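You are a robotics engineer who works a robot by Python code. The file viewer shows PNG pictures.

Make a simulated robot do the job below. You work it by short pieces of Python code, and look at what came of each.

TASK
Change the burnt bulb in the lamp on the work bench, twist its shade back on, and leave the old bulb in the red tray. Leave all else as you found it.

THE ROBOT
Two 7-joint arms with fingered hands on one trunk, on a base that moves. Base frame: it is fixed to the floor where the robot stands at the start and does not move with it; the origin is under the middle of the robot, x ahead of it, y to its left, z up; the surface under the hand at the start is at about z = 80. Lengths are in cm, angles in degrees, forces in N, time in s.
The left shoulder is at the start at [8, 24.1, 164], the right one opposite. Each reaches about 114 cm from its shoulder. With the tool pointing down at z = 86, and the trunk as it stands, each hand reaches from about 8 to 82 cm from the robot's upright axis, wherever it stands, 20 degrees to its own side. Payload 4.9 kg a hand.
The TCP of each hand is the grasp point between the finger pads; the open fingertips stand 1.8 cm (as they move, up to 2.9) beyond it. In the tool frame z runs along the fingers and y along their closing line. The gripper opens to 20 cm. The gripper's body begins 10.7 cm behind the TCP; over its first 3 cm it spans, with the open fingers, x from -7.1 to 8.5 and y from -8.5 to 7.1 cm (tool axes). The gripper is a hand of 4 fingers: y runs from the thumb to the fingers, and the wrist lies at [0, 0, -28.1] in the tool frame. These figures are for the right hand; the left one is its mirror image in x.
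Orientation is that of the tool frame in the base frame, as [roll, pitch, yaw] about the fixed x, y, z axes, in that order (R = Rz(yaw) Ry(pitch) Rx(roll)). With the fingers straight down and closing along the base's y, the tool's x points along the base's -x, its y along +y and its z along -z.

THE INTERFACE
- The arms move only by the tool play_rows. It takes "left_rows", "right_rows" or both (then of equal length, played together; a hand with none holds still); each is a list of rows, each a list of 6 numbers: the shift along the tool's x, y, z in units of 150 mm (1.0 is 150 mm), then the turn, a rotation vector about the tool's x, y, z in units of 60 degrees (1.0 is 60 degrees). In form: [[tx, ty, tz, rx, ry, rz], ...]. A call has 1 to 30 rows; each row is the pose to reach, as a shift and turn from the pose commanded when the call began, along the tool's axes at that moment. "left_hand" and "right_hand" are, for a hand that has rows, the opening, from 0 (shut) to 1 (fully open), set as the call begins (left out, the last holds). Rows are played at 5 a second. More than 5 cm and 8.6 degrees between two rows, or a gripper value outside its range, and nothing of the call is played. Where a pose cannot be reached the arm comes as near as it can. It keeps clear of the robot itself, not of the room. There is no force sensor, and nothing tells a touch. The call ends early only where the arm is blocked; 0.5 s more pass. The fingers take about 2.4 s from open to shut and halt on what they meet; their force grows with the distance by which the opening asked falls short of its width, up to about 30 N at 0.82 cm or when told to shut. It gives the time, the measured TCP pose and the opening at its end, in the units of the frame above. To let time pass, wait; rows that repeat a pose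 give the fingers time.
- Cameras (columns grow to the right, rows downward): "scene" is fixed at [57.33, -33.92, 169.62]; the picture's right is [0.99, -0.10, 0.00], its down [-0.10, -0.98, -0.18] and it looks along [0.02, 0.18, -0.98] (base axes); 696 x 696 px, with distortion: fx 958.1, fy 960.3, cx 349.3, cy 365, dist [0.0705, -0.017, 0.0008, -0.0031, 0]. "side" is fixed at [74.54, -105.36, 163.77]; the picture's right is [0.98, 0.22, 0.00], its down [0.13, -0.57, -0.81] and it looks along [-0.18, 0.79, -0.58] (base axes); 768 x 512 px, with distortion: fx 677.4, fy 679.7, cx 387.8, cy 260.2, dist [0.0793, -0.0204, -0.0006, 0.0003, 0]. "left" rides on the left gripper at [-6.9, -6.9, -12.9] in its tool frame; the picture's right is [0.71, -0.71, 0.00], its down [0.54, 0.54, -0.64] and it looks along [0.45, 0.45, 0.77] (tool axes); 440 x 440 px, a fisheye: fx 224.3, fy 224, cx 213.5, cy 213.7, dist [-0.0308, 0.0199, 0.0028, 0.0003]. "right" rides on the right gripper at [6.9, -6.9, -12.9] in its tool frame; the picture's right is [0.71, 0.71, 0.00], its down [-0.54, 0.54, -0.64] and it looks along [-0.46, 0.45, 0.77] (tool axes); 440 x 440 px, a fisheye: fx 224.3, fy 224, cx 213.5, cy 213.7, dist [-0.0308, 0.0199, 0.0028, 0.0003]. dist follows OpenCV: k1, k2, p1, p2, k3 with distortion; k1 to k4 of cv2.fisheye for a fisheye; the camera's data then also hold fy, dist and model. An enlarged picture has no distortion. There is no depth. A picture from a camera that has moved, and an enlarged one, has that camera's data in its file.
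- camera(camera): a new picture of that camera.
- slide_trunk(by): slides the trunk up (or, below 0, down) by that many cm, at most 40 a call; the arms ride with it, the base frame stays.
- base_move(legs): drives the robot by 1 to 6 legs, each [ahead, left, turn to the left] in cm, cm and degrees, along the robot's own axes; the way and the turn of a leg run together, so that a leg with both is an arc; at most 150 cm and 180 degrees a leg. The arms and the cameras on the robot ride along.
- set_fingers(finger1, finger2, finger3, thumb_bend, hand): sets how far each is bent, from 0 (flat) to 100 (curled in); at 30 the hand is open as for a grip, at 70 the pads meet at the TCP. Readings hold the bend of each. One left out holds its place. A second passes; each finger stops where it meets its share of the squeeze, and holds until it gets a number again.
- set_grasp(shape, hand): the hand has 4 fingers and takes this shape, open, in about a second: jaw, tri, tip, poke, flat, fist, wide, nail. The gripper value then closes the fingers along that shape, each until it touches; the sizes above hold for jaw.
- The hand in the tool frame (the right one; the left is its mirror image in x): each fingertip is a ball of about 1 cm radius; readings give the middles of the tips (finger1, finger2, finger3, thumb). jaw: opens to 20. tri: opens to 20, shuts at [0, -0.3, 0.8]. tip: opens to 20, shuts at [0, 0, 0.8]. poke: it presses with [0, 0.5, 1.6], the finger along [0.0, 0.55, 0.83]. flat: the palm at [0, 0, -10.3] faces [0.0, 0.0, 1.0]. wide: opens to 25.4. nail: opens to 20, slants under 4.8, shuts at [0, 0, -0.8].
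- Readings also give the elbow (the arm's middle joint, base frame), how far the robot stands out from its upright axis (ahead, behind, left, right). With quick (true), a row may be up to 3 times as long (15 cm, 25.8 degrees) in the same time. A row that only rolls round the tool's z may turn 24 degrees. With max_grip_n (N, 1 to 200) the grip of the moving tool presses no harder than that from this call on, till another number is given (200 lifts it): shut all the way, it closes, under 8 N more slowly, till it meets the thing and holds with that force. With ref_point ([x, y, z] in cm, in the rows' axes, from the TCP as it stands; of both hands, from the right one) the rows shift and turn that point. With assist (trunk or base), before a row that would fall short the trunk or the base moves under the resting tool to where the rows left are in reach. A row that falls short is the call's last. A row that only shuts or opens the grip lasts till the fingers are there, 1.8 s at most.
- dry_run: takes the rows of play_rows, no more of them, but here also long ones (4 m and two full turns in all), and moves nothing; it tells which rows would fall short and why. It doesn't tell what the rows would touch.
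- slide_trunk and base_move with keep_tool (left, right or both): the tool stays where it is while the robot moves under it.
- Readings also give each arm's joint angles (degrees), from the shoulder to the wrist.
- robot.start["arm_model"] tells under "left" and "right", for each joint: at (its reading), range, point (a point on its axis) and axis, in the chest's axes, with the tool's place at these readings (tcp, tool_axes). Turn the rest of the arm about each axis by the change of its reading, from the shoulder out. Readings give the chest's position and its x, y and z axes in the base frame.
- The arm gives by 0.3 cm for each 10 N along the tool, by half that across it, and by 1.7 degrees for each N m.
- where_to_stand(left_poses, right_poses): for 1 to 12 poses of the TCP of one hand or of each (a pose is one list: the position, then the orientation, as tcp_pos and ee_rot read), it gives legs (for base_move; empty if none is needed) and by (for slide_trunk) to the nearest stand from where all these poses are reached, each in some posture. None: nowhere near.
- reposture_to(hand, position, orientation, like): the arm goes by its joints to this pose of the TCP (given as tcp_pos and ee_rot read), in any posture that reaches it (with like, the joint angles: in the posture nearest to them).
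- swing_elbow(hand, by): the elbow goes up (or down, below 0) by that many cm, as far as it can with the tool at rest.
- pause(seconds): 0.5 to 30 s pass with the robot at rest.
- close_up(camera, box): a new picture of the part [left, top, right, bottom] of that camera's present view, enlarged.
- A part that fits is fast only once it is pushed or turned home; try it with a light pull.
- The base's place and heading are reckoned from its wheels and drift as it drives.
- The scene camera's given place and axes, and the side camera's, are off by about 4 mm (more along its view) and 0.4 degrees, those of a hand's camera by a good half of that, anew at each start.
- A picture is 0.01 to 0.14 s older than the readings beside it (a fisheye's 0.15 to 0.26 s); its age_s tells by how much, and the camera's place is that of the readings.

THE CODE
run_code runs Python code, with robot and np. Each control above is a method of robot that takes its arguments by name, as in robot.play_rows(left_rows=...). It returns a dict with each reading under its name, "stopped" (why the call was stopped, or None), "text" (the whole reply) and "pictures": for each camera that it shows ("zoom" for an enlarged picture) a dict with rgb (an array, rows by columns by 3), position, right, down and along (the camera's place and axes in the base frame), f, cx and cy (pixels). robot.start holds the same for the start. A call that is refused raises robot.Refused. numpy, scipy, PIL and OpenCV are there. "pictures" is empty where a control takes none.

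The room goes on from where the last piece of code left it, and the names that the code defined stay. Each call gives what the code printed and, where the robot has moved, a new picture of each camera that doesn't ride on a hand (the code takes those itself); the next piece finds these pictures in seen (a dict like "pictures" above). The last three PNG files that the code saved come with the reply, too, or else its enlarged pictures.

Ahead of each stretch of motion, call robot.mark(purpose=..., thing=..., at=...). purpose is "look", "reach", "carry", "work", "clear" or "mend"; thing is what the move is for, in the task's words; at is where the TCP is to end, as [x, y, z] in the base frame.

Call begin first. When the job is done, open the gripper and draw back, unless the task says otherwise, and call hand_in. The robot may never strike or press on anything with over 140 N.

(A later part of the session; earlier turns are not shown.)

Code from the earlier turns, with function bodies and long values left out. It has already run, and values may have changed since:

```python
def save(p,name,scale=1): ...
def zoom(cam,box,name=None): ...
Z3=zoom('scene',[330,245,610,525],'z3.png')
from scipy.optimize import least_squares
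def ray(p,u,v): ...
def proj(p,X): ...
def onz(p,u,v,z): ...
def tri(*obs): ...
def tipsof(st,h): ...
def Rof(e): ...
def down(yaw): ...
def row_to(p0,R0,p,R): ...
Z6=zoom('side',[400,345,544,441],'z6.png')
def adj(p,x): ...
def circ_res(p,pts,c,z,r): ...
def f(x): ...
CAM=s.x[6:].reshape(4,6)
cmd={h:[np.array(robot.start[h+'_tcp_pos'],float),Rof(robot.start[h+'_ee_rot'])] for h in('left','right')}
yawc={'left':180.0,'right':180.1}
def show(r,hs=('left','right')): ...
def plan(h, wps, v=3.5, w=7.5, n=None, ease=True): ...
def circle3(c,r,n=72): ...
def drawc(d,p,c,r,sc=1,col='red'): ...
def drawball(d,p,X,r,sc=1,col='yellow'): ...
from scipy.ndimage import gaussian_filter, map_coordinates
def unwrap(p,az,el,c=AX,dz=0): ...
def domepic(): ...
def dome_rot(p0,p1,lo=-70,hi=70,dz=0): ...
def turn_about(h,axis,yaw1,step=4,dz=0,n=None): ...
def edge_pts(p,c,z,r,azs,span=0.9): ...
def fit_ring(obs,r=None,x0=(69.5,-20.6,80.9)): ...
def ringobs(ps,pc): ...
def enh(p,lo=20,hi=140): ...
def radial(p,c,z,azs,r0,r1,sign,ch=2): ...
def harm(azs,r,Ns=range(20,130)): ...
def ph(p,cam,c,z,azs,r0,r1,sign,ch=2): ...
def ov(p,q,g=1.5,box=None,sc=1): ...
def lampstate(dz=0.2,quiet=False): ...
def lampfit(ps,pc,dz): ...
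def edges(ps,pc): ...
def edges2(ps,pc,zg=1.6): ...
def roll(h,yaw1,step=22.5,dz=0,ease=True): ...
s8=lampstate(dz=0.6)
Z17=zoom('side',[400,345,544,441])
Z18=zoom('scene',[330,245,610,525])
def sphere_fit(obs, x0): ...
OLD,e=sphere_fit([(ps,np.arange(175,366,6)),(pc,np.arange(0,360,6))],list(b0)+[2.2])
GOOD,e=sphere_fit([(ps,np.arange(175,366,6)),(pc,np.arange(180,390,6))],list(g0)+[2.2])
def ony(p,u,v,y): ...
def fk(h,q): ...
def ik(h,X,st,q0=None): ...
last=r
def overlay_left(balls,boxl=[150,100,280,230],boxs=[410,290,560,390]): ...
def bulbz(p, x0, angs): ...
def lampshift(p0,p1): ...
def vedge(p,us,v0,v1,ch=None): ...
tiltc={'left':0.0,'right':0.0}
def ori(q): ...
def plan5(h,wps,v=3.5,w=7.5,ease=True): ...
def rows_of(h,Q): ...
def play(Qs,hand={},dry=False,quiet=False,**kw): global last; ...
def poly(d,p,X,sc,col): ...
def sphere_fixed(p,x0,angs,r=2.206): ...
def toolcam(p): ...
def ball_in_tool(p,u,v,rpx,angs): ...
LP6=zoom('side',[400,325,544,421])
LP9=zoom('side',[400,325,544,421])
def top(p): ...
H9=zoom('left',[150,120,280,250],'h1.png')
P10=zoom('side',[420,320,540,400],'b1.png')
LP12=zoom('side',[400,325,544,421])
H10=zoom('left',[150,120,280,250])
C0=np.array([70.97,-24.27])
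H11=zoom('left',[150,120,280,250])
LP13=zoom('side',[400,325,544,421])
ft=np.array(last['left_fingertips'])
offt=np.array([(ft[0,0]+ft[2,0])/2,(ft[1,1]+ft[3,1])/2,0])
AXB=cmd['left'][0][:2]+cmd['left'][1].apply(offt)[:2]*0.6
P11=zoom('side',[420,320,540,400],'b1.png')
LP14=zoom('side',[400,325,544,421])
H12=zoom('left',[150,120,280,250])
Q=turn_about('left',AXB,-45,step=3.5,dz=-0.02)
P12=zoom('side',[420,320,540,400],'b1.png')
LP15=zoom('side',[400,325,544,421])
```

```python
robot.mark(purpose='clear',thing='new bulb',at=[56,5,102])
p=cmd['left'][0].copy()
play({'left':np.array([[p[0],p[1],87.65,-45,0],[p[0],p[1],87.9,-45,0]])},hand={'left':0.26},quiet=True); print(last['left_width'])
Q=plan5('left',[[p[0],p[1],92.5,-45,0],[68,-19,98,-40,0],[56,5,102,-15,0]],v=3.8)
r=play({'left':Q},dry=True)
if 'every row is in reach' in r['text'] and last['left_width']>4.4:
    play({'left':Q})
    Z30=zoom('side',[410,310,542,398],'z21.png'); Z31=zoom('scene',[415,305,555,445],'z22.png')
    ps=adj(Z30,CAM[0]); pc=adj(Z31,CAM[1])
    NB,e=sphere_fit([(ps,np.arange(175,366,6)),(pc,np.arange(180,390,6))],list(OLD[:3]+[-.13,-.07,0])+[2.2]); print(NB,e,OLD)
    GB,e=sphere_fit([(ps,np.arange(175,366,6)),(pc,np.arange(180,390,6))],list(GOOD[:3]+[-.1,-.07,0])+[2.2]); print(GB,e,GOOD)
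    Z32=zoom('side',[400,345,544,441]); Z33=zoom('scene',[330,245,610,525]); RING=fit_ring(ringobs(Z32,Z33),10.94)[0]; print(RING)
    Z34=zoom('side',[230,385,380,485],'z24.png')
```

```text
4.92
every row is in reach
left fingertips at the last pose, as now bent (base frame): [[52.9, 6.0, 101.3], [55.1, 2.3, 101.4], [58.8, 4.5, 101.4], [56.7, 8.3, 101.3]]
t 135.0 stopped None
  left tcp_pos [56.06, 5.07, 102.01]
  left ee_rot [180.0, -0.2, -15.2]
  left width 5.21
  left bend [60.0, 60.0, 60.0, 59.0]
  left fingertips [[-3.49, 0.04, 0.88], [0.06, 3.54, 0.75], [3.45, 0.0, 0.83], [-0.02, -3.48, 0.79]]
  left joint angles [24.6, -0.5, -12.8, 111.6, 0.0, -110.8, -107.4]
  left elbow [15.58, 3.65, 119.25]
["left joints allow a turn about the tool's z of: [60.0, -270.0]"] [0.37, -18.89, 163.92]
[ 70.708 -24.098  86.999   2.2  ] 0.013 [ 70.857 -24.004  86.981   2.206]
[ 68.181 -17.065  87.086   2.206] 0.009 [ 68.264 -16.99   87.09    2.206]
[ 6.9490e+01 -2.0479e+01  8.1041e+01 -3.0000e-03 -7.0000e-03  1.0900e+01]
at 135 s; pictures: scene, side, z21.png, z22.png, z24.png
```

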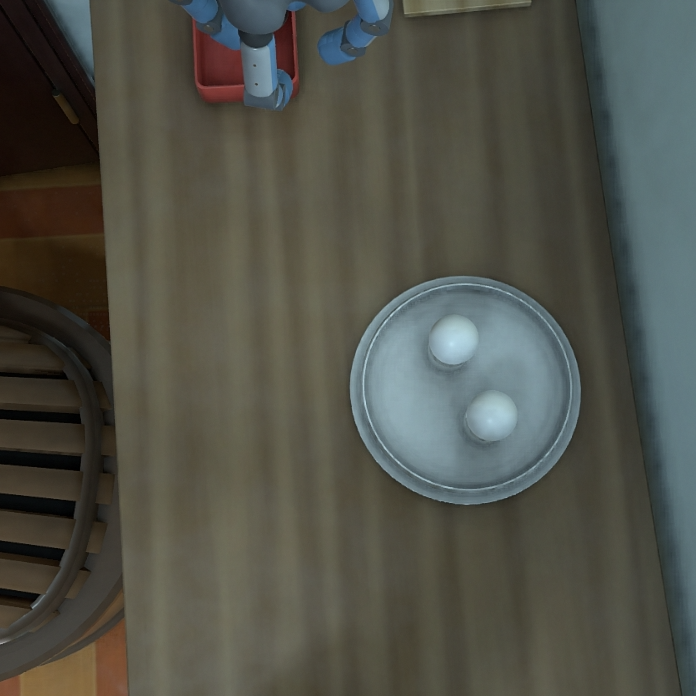

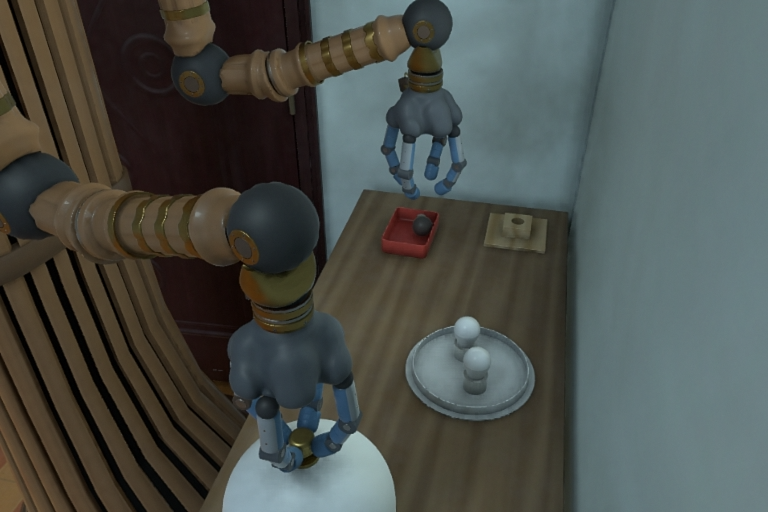

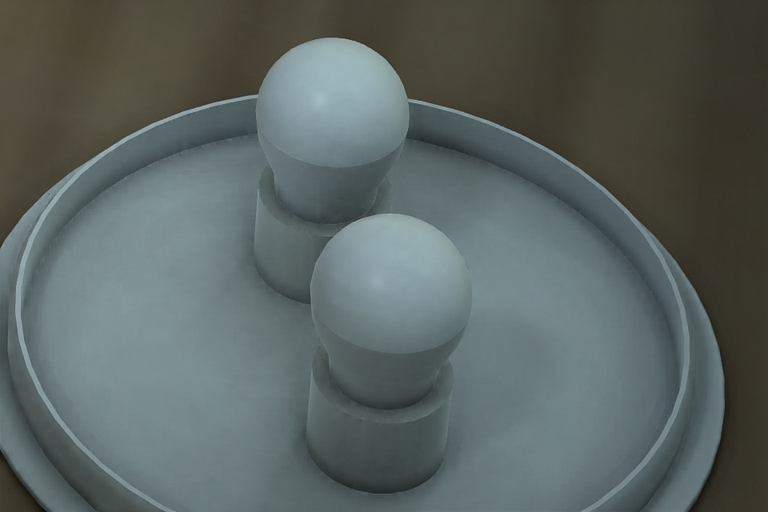

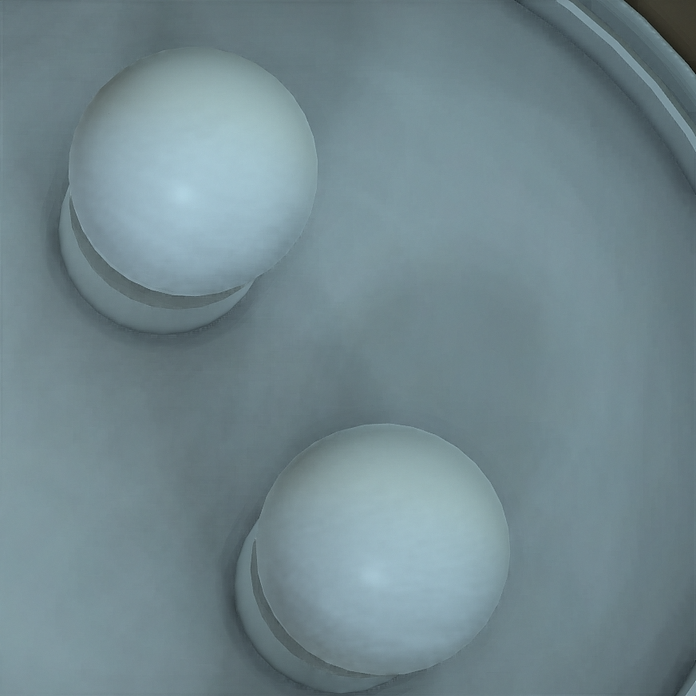

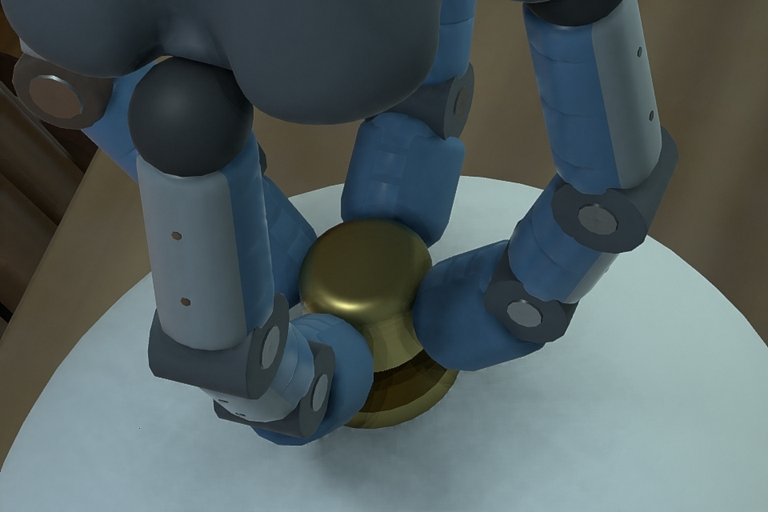

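```python
print(last['right_tcp_pos'],last['right_ee_rot'],cmd['right'][0])
tiltc['right']=0
Q=plan5('right',[[58.5,-45,106.5,92,0],[66,-28,108,103,0],[69.2,-21.2,106,109,0],[69.45,-20.5,102.5,110,0],[69.45,-20.5,98.3,110,0]],v=2.8); print(Q.round(1).tolist())
r=play({'right':Q},dry=True)
if 'every row is in reach' in r['text']:
    robot.mark(purpose='carry',thing='shade',at=[69.45,-20.5,96.2])
    QL=np.tile(np.r_[cmd['left'][0],yawc['left'],0],(len(Q),1))
    play({'right':Q,'left':QL},hand={'left':1.0})
    Z35=zoom('side',[400,335,544,431],'z35.png'); Z36=zoom('scene',[330,245,610,525],'z36.png')
```

```text
[53.18, -57.45, 102.25] [179.6, 0.1, 86.1] [ 53.04 -57.46 102.15]
[[53.4, -56.7, 102.5, 86.4, 0.0], [54.1, -55.0, 103.3, 87.1, 0.0], [55.1, -52.7, 104.3, 88.1, 0.0], [56.1, -50.4, 105.1, 89.2, 0.0], [57.2, -48.0, 105.9, 90.4, 0.0], [58.2, -45.6, 106.4, 91.7, 0.0], [59.3, -43.2, 106.8, 93.0, 0.0], [60.4, -40.7, 107.1, 94.4, 0.0], [61.4, -38.3, 107.4, 95.9, 0.0], [62.5, -35.9, 107.6, 97.4, 0.0], [63.6, -33.4, 107.8, 99.1, 0.0], [64.7, -31.0, 107.9, 100.8, 0.0], [65.8, -28.5, 108.0, 102.6, 0.0], [66.9, -26.1, 107.9, 104.5, 0.0], [68.0, -23.8, 107.4, 106.5, 0.0], [69.1, -21.5, 106.3, 108.6, 0.0], [69.4, -20.6, 103.9, 109.8, 0.0], [69.4, -20.5, 101.2, 110.0, 0.0], [69.4, -20.5, 99.2, 110.0, 0.0], [69.4, -20.5, 98.3, 110.0, 0.0]]
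every row is in reach
right fingertips at the last pose, as now bent (base frame): [[68.7, -18.5, 97.6], [71.7, -19.6, 97.6], [70.2, -22.4, 97.5], [67.7, -21.1, 97.6]]
t 140.3 stopped None
  right tcp_pos [69.36, -20.55, 98.54]
  right ee_rot [179.8, -0.3, 110.0]
  right width 2.39
  right bend [66.0, 65.0, 66.0, 66.0]
  right fingertips [[2.04, 0.08, 0.7], [0.02, 2.42, 0.78], [-2.1, 0.06, 0.79], [-0.04, -1.72, 0.7]]
  right joint angles [-41.6, 34.1, 22.7, 60.6, -12.3, -92.1, -7.8]
  right elbow [28.54, -30.47, 128.93]
  left tcp_pos [56.06, 5.12, 101.9]
  left ee_rot [180.0, -0.2, -15.2]
  left width 19.95
  left bend [30.0, 30.0, 30.0, 30.0]
  left fingertips [[-10.91, 0.06, 0.9], [0.01, 11.0, 0.79], [10.9, 0.0, 0.85], [-0.01, -10.98, 0.83]]
  left joint angles [24.5, -0.6, -12.9, 111.8, -0.1, -110.8, -107.2]
  left elbow [15.63, 3.58, 119.02]
["left joints allow a turn about the tool's z of: [60.0, -270.0]", "right joints allow a turn about the tool's z of: [200.0, -180.0]"] [0.37, -18.75, 163.82]
at 140 s; pictures: scene, side, z35.png, z36.png
```

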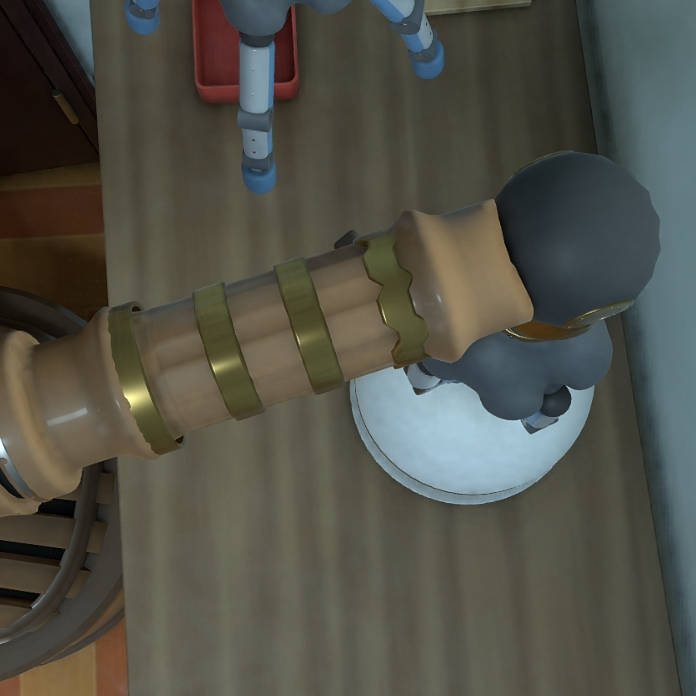

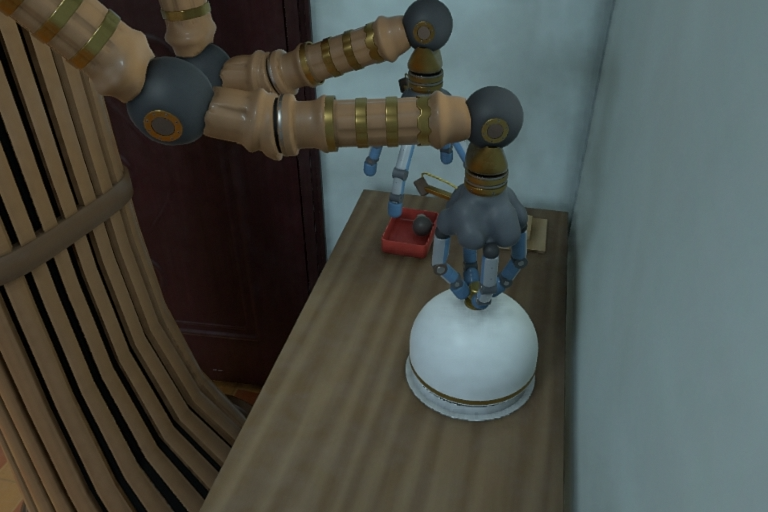

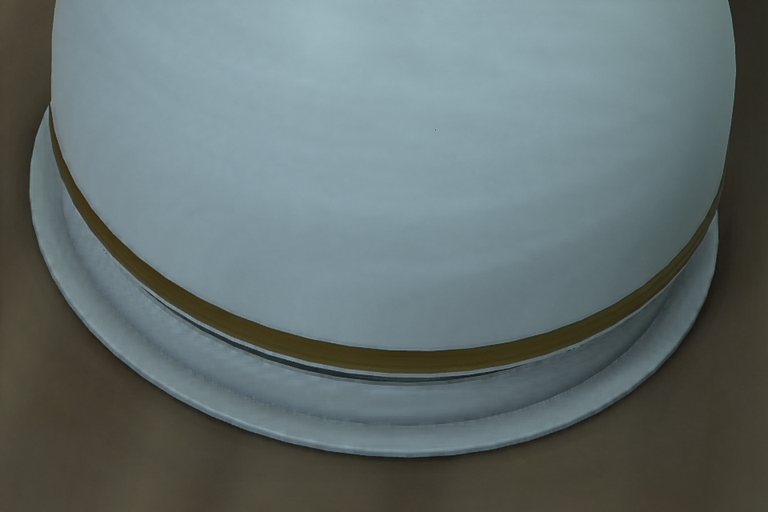

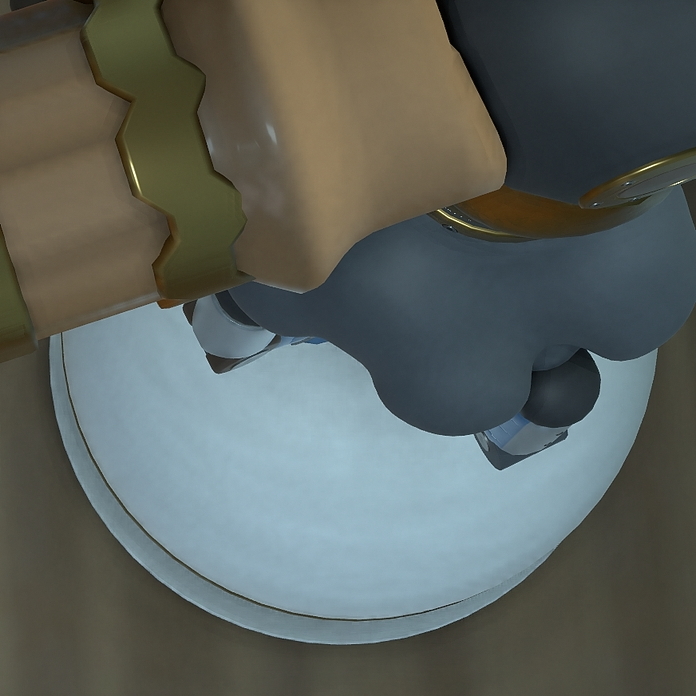

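```python
def dome_fit(ps,pc,zg,c=None,az2=np.arange(-178,-75,2.)):
    c=RING[:2] if c is None else c; obs=[]
    for p,cam,azs in((ps,0,np.arange(-158,-20,2.)),(pc,1,az2)):
        pa=adj(p,CAM[cam]); z=RING[2]+zg; g=gaussian_filter((p['rgb'][...,2].astype(float)),0.7); pts=[]
        for a in np.radians(azs):
            rr=np.linspace(9.8,11.2,281); X=np.stack([c[0]+rr*np.cos(a),c[1]+rr*np.sin(a),np.full_like(rr,z)],1); q=proj(pa,X)
            if q.min()<2 or q[:,0].max()>g.shape[1]-3 or q[:,1].max()>g.shape[0]-3: continue
            v=map_coordinates(g,[q[:,1],q[:,0]],order=1); dv=-np.gradient(gaussian_filter(v,2))
            k0=np.argmax(dv>0.5*dv.max()); k=k0+np.argmax(dv[k0:k0+20]); pts.append(q[k])
        obs.append((pa,np.array(pts)))
    x,e=fit_ring(obs,10.58,x0=(c[0],c[1],RING[2]+zg)); return (x[:3]-RING[:3]).round(3),x[3:5],e
R_keep=RING.copy()
RING=np.array([69.556,-20.457,81.05]); print('start ',dome_fit(Z6,Z3,1.45))
RING=np.array([69.605,-20.393,81.03]); print('rest  ',dome_fit(*s8[2:],1.8)); print('lifted',dome_fit(Z17,Z18,2.7))
RING=np.array([69.49,-20.479,81.03]); print('now   ',dome_fit(Z35,Z36,3.9))
```

```text
start  (array([0.018, 0.026, 1.363]), array([-0.008, -0.009]), np.float64(0.014))
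rest   (array([-0.006,  0.053,  1.679]), array([-0.008, -0.008]), np.float64(0.014))
lifted (array([0.11 , 0.268, 2.805]), array([-0.007, -0.017]), np.float64(0.013))
now    (array([0.167, 0.387, 3.894]), array([-0.015, -0.03 ]), np.float64(0.014))
at 140 s; pictures: none, as the robot has not moved
```

```python
Q=np.array([[69.36,-20.72,97.95,110,0],[69.33,-20.78,97.4,110,0],[69.34,-20.75,96.8,110,0],[69.38,-20.66,96.3,110,0],[69.42,-20.58,95.95,110,0]])
play({'right':Q})
Z37=zoom('side',[400,345,544,441],'z35.png'); Z38=zoom('scene',[330,245,610,525],'z36.png')
print(dome_fit(Z37,Z38,1.8))
def ringphase(ps):
    pa=adj(ps,CAM[0]); azs=np.arange(-140,-35,.25); r=radial(pa,RING[:2],81.03,azs,11.4,10.72,1); m=np.isfinite(r)
    A=np.stack([np.ones_like(azs),np.cos(np.radians(azs)),np.sin(np.radians(azs))],1)[m]
    s=least_squares(lambda k:A@k-r[m],[11,0,0],loss='soft_l1',f_scale=.01).x
    a,y,H=harm(azs,r); return s.round(2),[np.round(q,3).tolist() for q in H if q[1]==56]
print(ringphase(Z32),ringphase(Z37))
```

```text
t 141.8 stopped None
  right tcp_pos [69.3, -20.59, 96.24]
  right ee_rot [-179.9, 0.0, 110.1]
  right width 2.39
  right bend [66.0, 65.0, 66.0, 66.0]
  right fingertips [[2.04, 0.08, 0.7], [0.02, 2.42, 0.78], [-2.1, 0.06, 0.79], [-0.04, -1.72, 0.7]]
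  right joint angles [-40.9, 34.6, 22.4, 56.4, -12.7, -88.9, -7.2]
  right elbow [28.83, -30.41, 129.49]
["right joints allow a turn about the tool's z of: [190.0, -180.0]"] [0.37, -18.69, 164.01]
(array([0.016, 0.042, 1.684]), array([-0.008, -0.009]), np.float64(0.015))
(array([10.71,  0.06, -0.33]), [[0.004, 56.0, -2.565]]) (array([10.87, -0.02, -0.18]), [[0.006, 56.0, 0.475]])
at 142 s; pictures: scene, side, z35.png, z36.png
```

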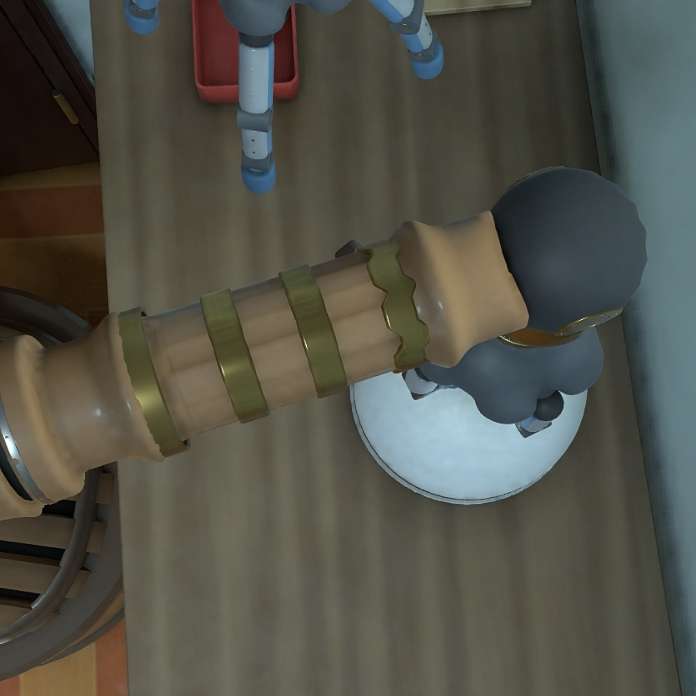

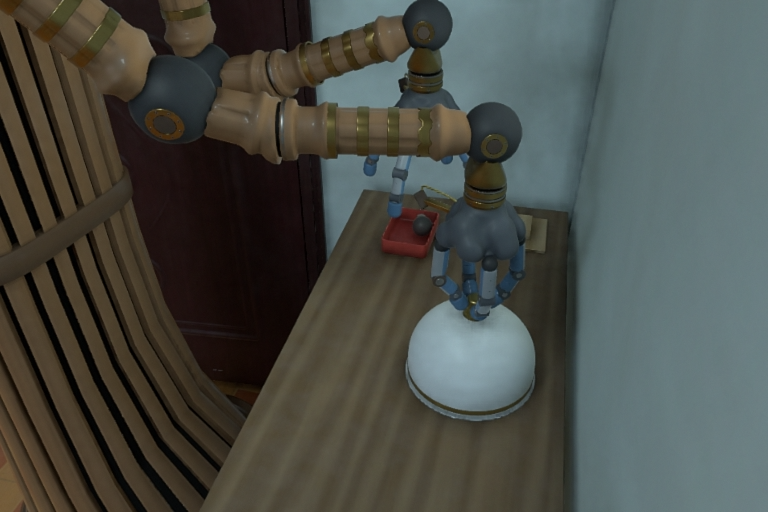

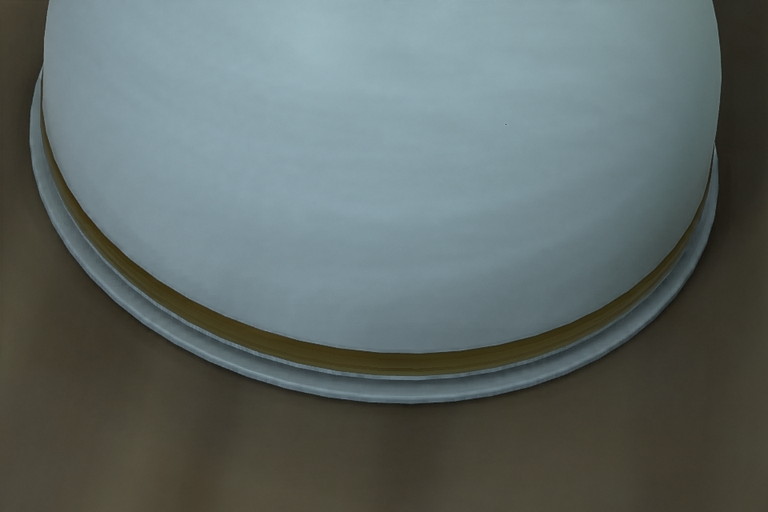

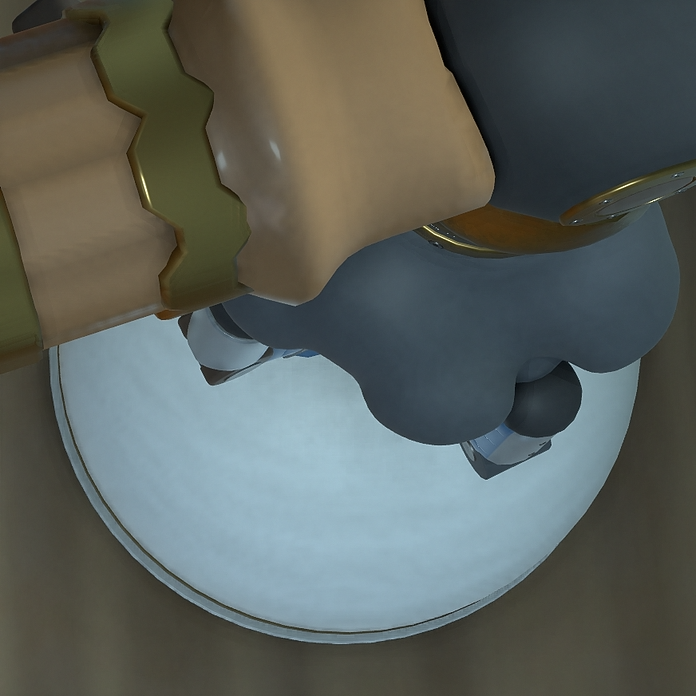

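```python
AXR=np.array([69.61,-20.52])
robot.mark(purpose='work',thing='shade',at=[69.6,-20.4,95.6])
Q=turn_about('right',AXR,49,step=6.1,dz=-0.15); Q[:,2]-=0.15
play({'right':Q})
def lampcheck(zg):
    a=zoom('side',[400,345,544,441]); b=zoom('scene',[330,245,610,525])
    print('dome',dome_fit(a,b,zg,az2=np.arange(-170,-80,2.)),'ring',ringphase(a))
    aa,y,A,rm=ph(a,0,RING[:2],RING[2]+zg+.1,np.arange(-135,-40,.25),11.05,10.1,1); print('dome phase',[round(q[2],2) for q in A if q[1]==56]); return a,b
c1=lampcheck(1.55)
```

```text
t 144.4 stopped None
  right tcp_pos [69.38, -20.27, 95.96]
  right ee_rot [-179.9, 0.1, 49.1]
  right width 2.44
  right bend [66.0, 65.0, 66.0, 66.0]
  right fingertips [[2.04, 0.08, 0.7], [0.02, 2.42, 0.78], [-2.08, 0.06, 0.8], [-0.04, -1.72, 0.7]]
  right joint angles [-46.5, 36.8, 34.6, 55.3, -19.8, -87.1, 49.8]
  right elbow [28.63, -28.2, 130.42]
["right joints allow a turn about the tool's z of: [130.0, -240.0]"] [0.32, -18.59, 163.95]
dome (array([0.018, 0.043, 1.484]), array([-0.007, -0.009]), np.float64(0.012)) ring (array([10.87, -0.02, -0.17]), [[0.006, 56.0, 0.47]])
dome phase [np.float64(-1.55)]
at 144 s; pictures: scene, side, 287_zoom.png, 288_zoom.png
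```

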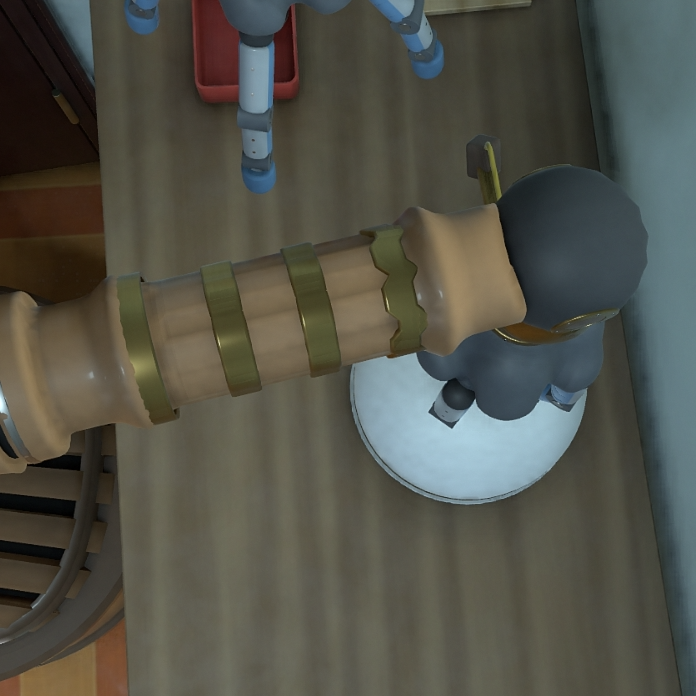

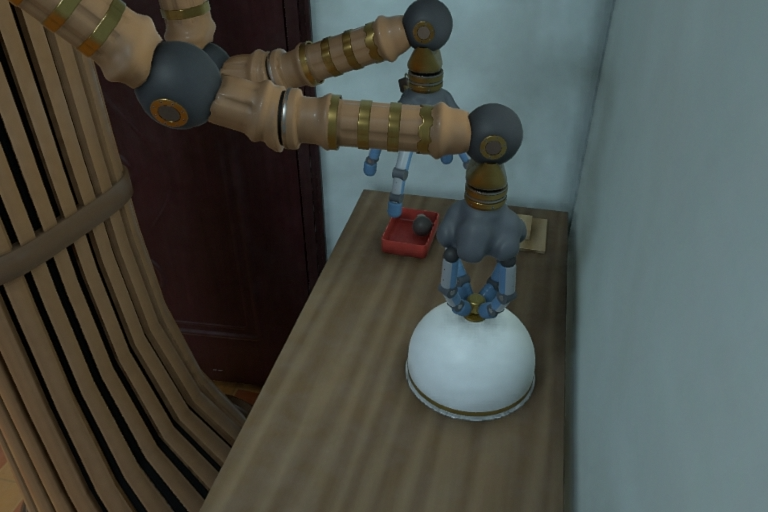

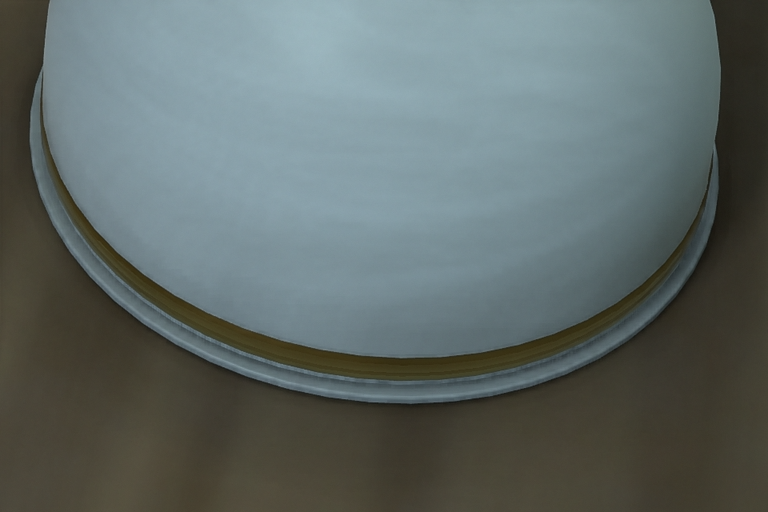

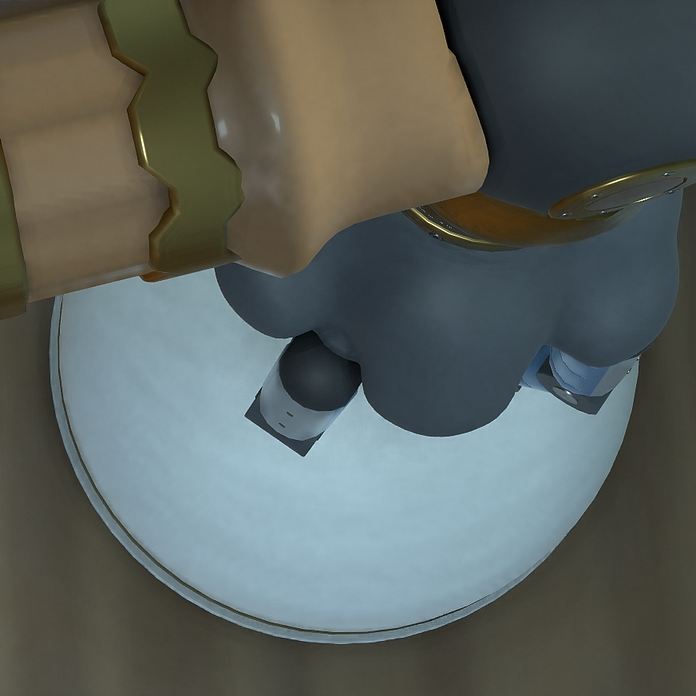

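```python
K6=zoom('right',[180,145,254,219])
Q=turn_about('right',AXR,7,step=4.2,dz=-0.17)
play({'right':Q})
c2=lampcheck(1.4); K7=zoom('right',[180,145,254,219]); ov(K6,K7,2,None,2).save('k.png'); save(c2[0],'z35.png')
```

```text
t 146.9 stopped None
  right tcp_pos [69.52, -20.21, 95.77]
  right ee_rot [179.9, 0.1, 7.8]
  right width 2.46
  right bend [66.0, 65.0, 66.0, 66.0]
  right fingertips [[2.18, -0.38, 0.77], [0.48, 2.42, 0.75], [-1.9, 0.32, 0.72], [-0.04, -1.72, 0.7]]
  right joint angles [-49.2, 38.4, 41.4, 54.5, -24.4, -85.6, 89.0]
  right elbow [28.41, -26.83, 130.8]
["right joints allow a turn about the tool's z of: [90.0, -280.0]"] [0.25, -18.72, 164.02]
dome (array([0.029, 0.048, 1.382]), array([-0.007, -0.009]), np.float64(0.012)) ring (array([ 1.087e+01, -1.000e-02, -1.700e-01]), [[0.006, 56.0, 0.486]])
dome phase [np.float64(0.72)]
at 147 s; pictures: scene, side, k.png, z35.png
```

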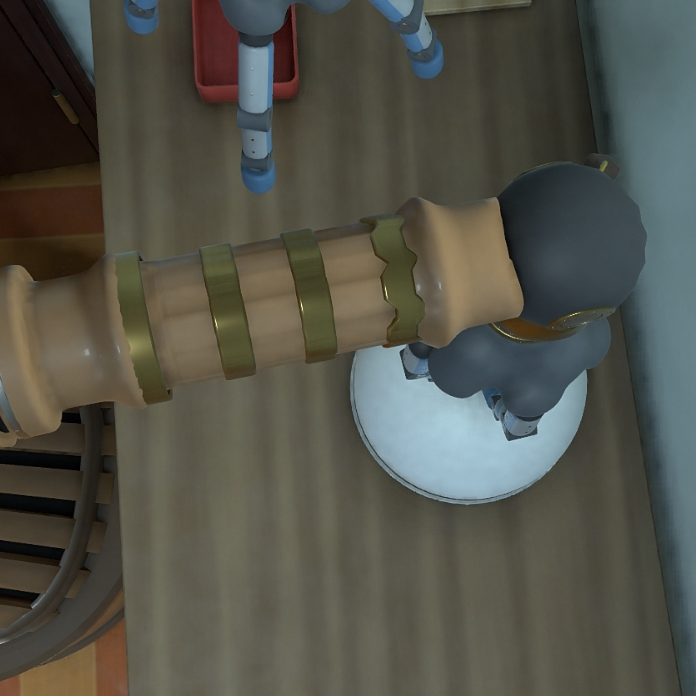

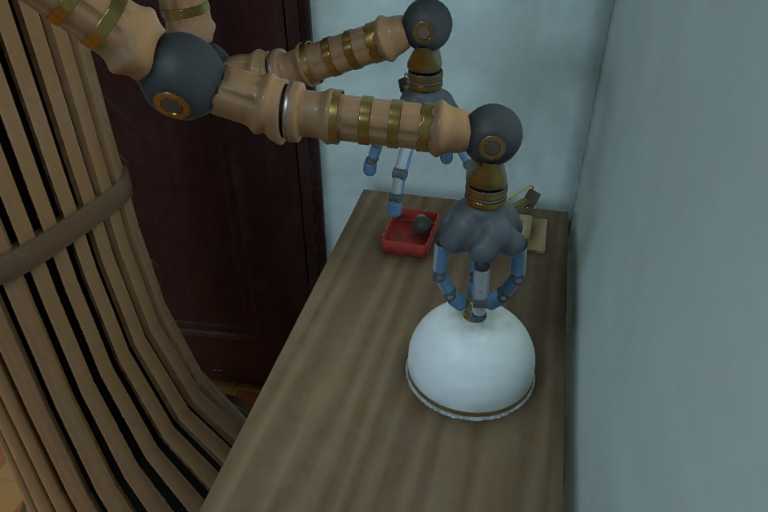

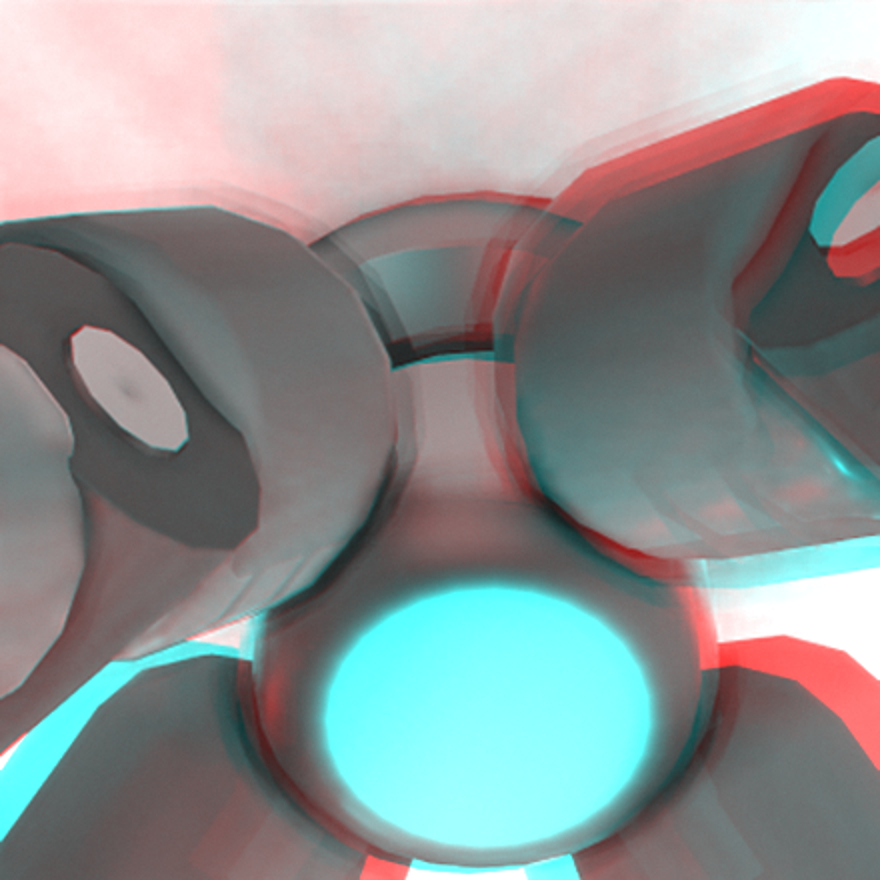

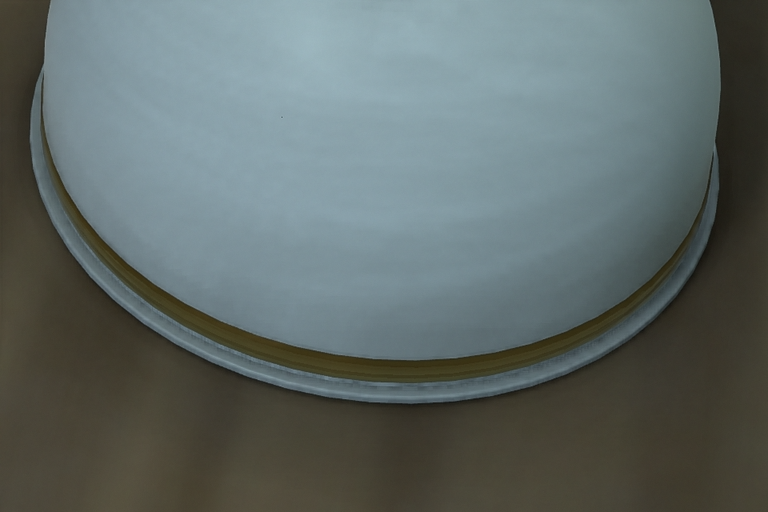

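```python
print('start',edges2(Z6,Z3)[0],'now',edges2(*c2)[0])
Q=turn_about('right',AXR,2,step=2.5,dz=0)
play({'right':Q})
c3=lampcheck(1.4); print(edges2(*c3)[0]); save(c3[0],'z35.png')
```

```text
start -0.232 now -0.229
t 147.8 stopped None
  right tcp_pos [69.56, -20.19, 95.75]
  right ee_rot [179.7, 0.2, 3.4]
  right width 2.46
  right bend [66.0, 65.0, 66.0, 66.0]
  right fingertips [[2.06, -0.24, 0.76], [0.48, 2.42, 0.75], [-2.03, 0.41, 0.74], [-0.04, -1.72, 0.7]]
  right joint angles [-49.5, 38.7, 42.1, 54.3, -25.0, -85.5, 93.3]
  right elbow [29.03, -26.64, 131.09]
["right joints allow a turn about the tool's z of: [90.0, -280.0]"] [0.26, -18.72, 164.02]
dome (array([0.032, 0.049, 1.385]), array([-0.007, -0.009]), np.float64(0.012)) ring (array([ 1.087e+01, -1.000e-02, -1.700e-01]), [[0.006, 56.0, 0.48]])
dome phase [np.float64(0.72)]
-0.231
at 148 s; pictures: scene, side, z35.png
```

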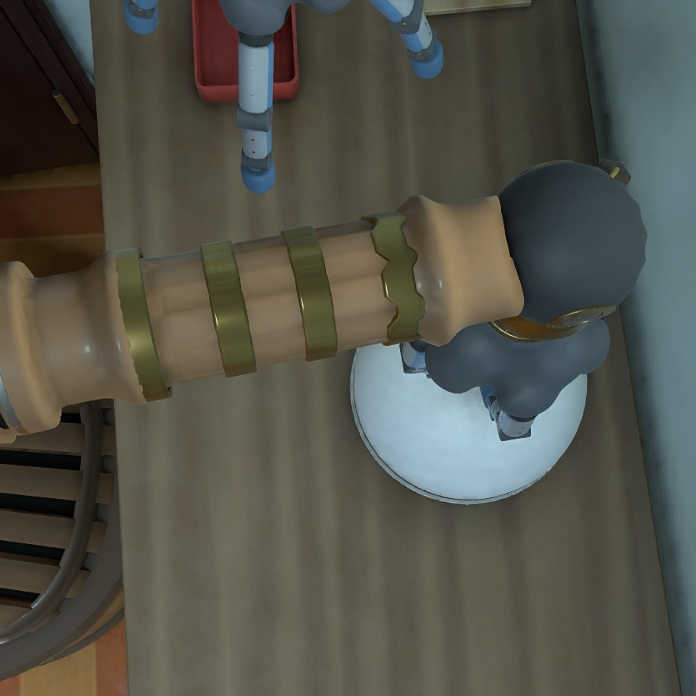

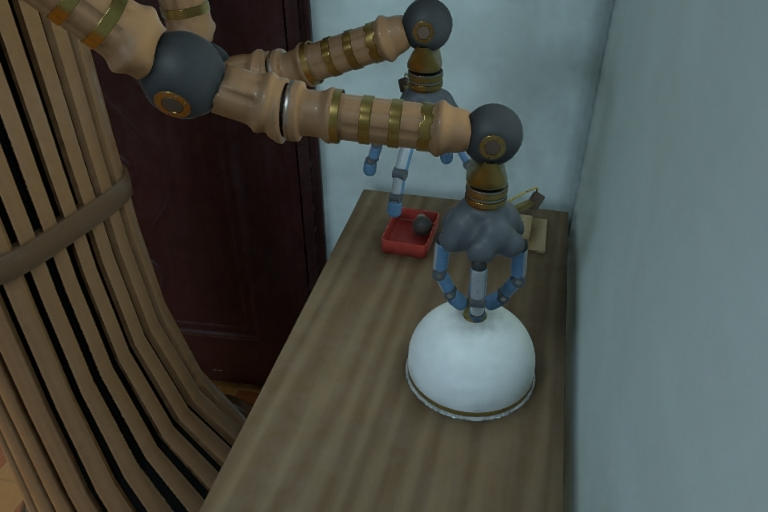

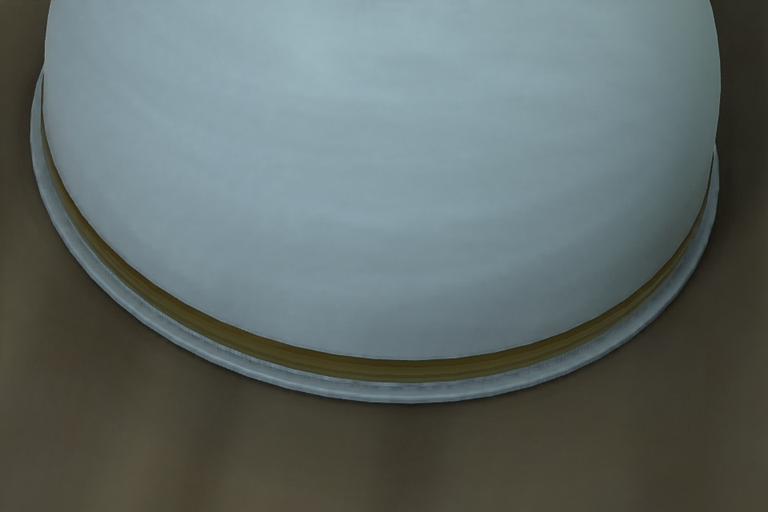

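```python
robot.mark(purpose='clear',thing='shade',at=[54,-48,104])
p=cmd['right'][0].copy()
play({'right':np.array([[p[0],p[1],p[2]+.1,3,0],[p[0],p[1],p[2]+.35,4,0]])},hand={'right':0.3},quiet=True); print(last['right_width'])
Q=plan5('right',[[p[0],p[1],100,4,0],[66,-27,104,4,0],[54,-48,104,4,0]],v=3.8)
r=play({'right':Q},dry=True)
if 'every row is in reach' in r['text'] and last['right_width']>4:
    play({'right':Q},hand={'right':1.0})
    c4=lampcheck(1.4); print(edges2(*c4)[0])
    F1=zoom('side',[360,180,570,320],'f1.png'); F2=zoom('side',[390,280,560,430],'f2.png')
```

```text
3.91
every row is in reach
right fingertips at the last pose, as now bent (base frame): [[57.7, -47.5, 103.2], [54.5, -52.0, 103.2], [50.3, -48.3, 103.3], [53.8, -44.2, 103.2]]
at 149 s; pictures: scene, side
```

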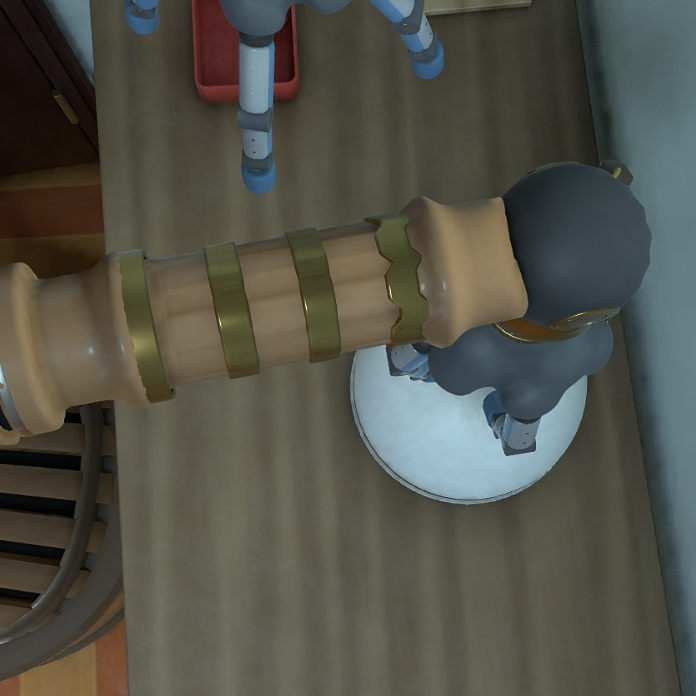

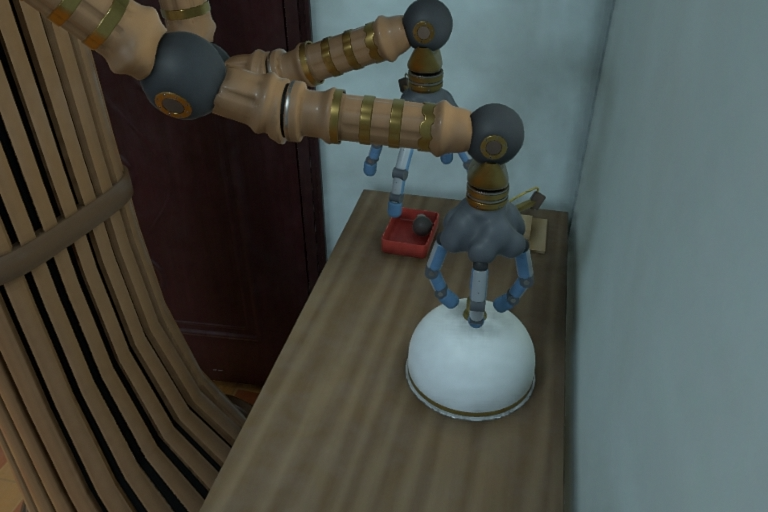

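```python
play({'right':Q},hand={'right':1.0})
c4=lampcheck(1.4); print(edges2(*c4)[0])
F1=zoom('side',[360,180,570,320],'f1.png'); F2=zoom('side',[390,280,560,430],'f2.png')
```

```text
t 151.9 stopped None
  right tcp_pos [53.82, -47.92, 104.12]
  right ee_rot [179.8, 0.1, 4.3]
  right width 20.0
  right bend [30.0, 30.0, 30.0, 30.0]
  right fingertips [[10.99, -0.01, 0.81], [-0.03, 10.96, 0.8], [-10.89, -0.02, 0.8], [-0.01, -11.02, 0.79]]
  right joint angles [-51.3, 12.1, 52.8, 104.6, -10.5, -111.6, 71.2]
  right elbow [14.8, -38.61, 120.84]
["right joints allow a turn about the tool's z of: [160.0, -250.0]"] [0.44, -18.81, 163.95]
dome (array([0.033, 0.053, 1.308]), array([-0.009, -0.001]), np.float64(0.141)) ring (array([10.87, -0.  , -0.17]), [[0.006, 56.0, 0.49]])
dome phase [np.float64(0.72)]
-0.234
at 152 s; pictures: scene, side, f1.png, f2.png
```

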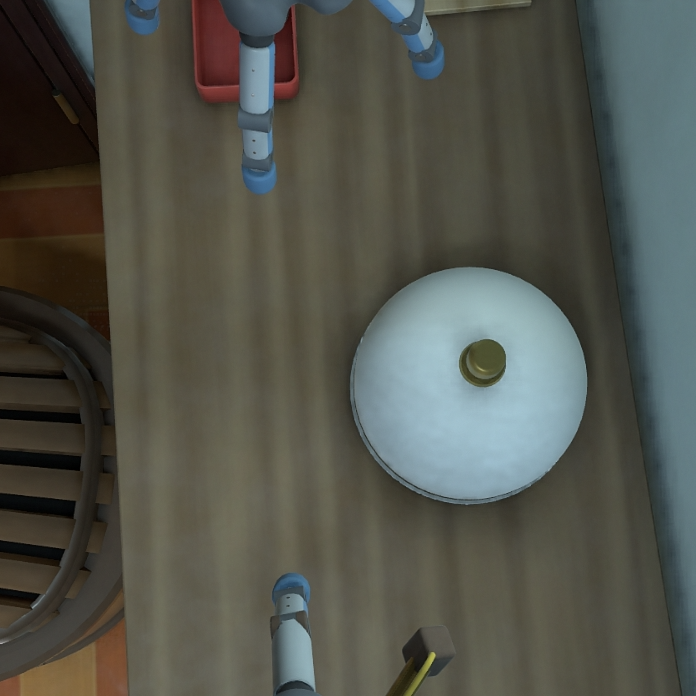

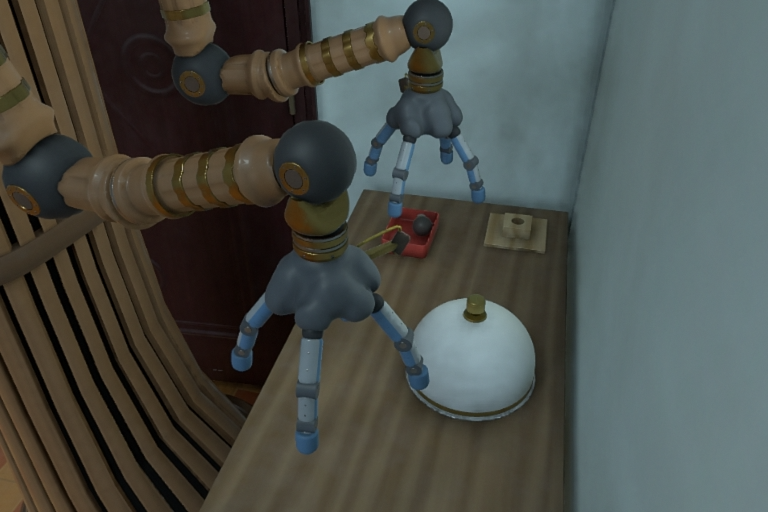

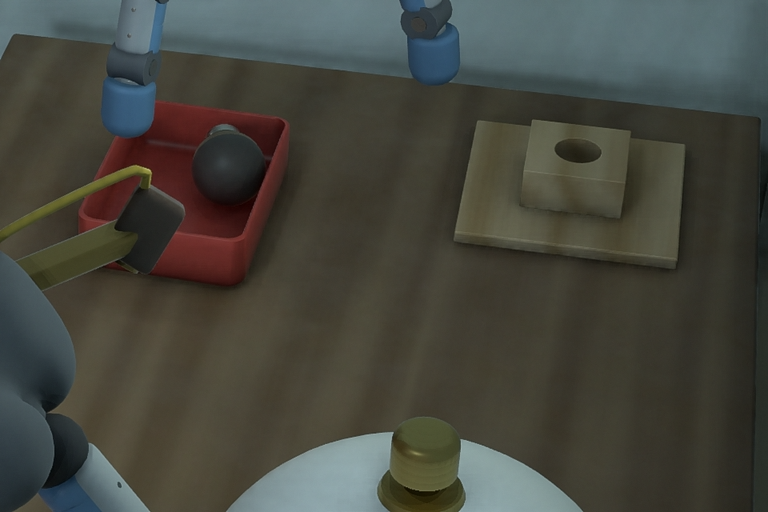

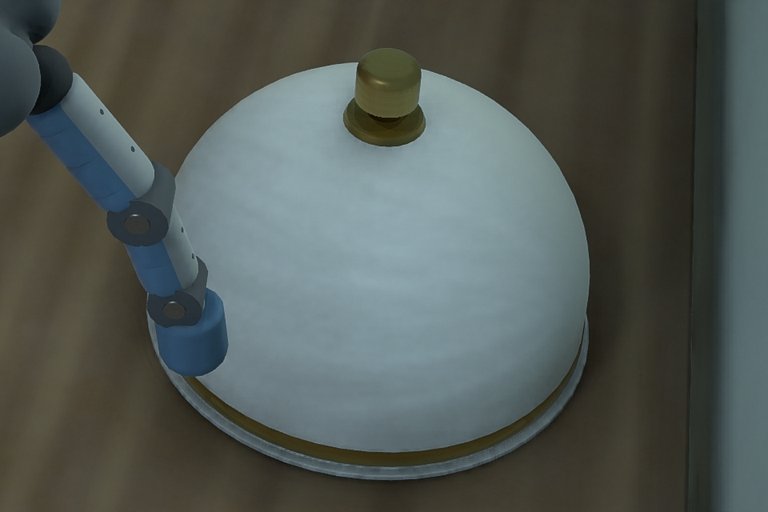

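Request:
hand_in()

```text
Handed in.
```

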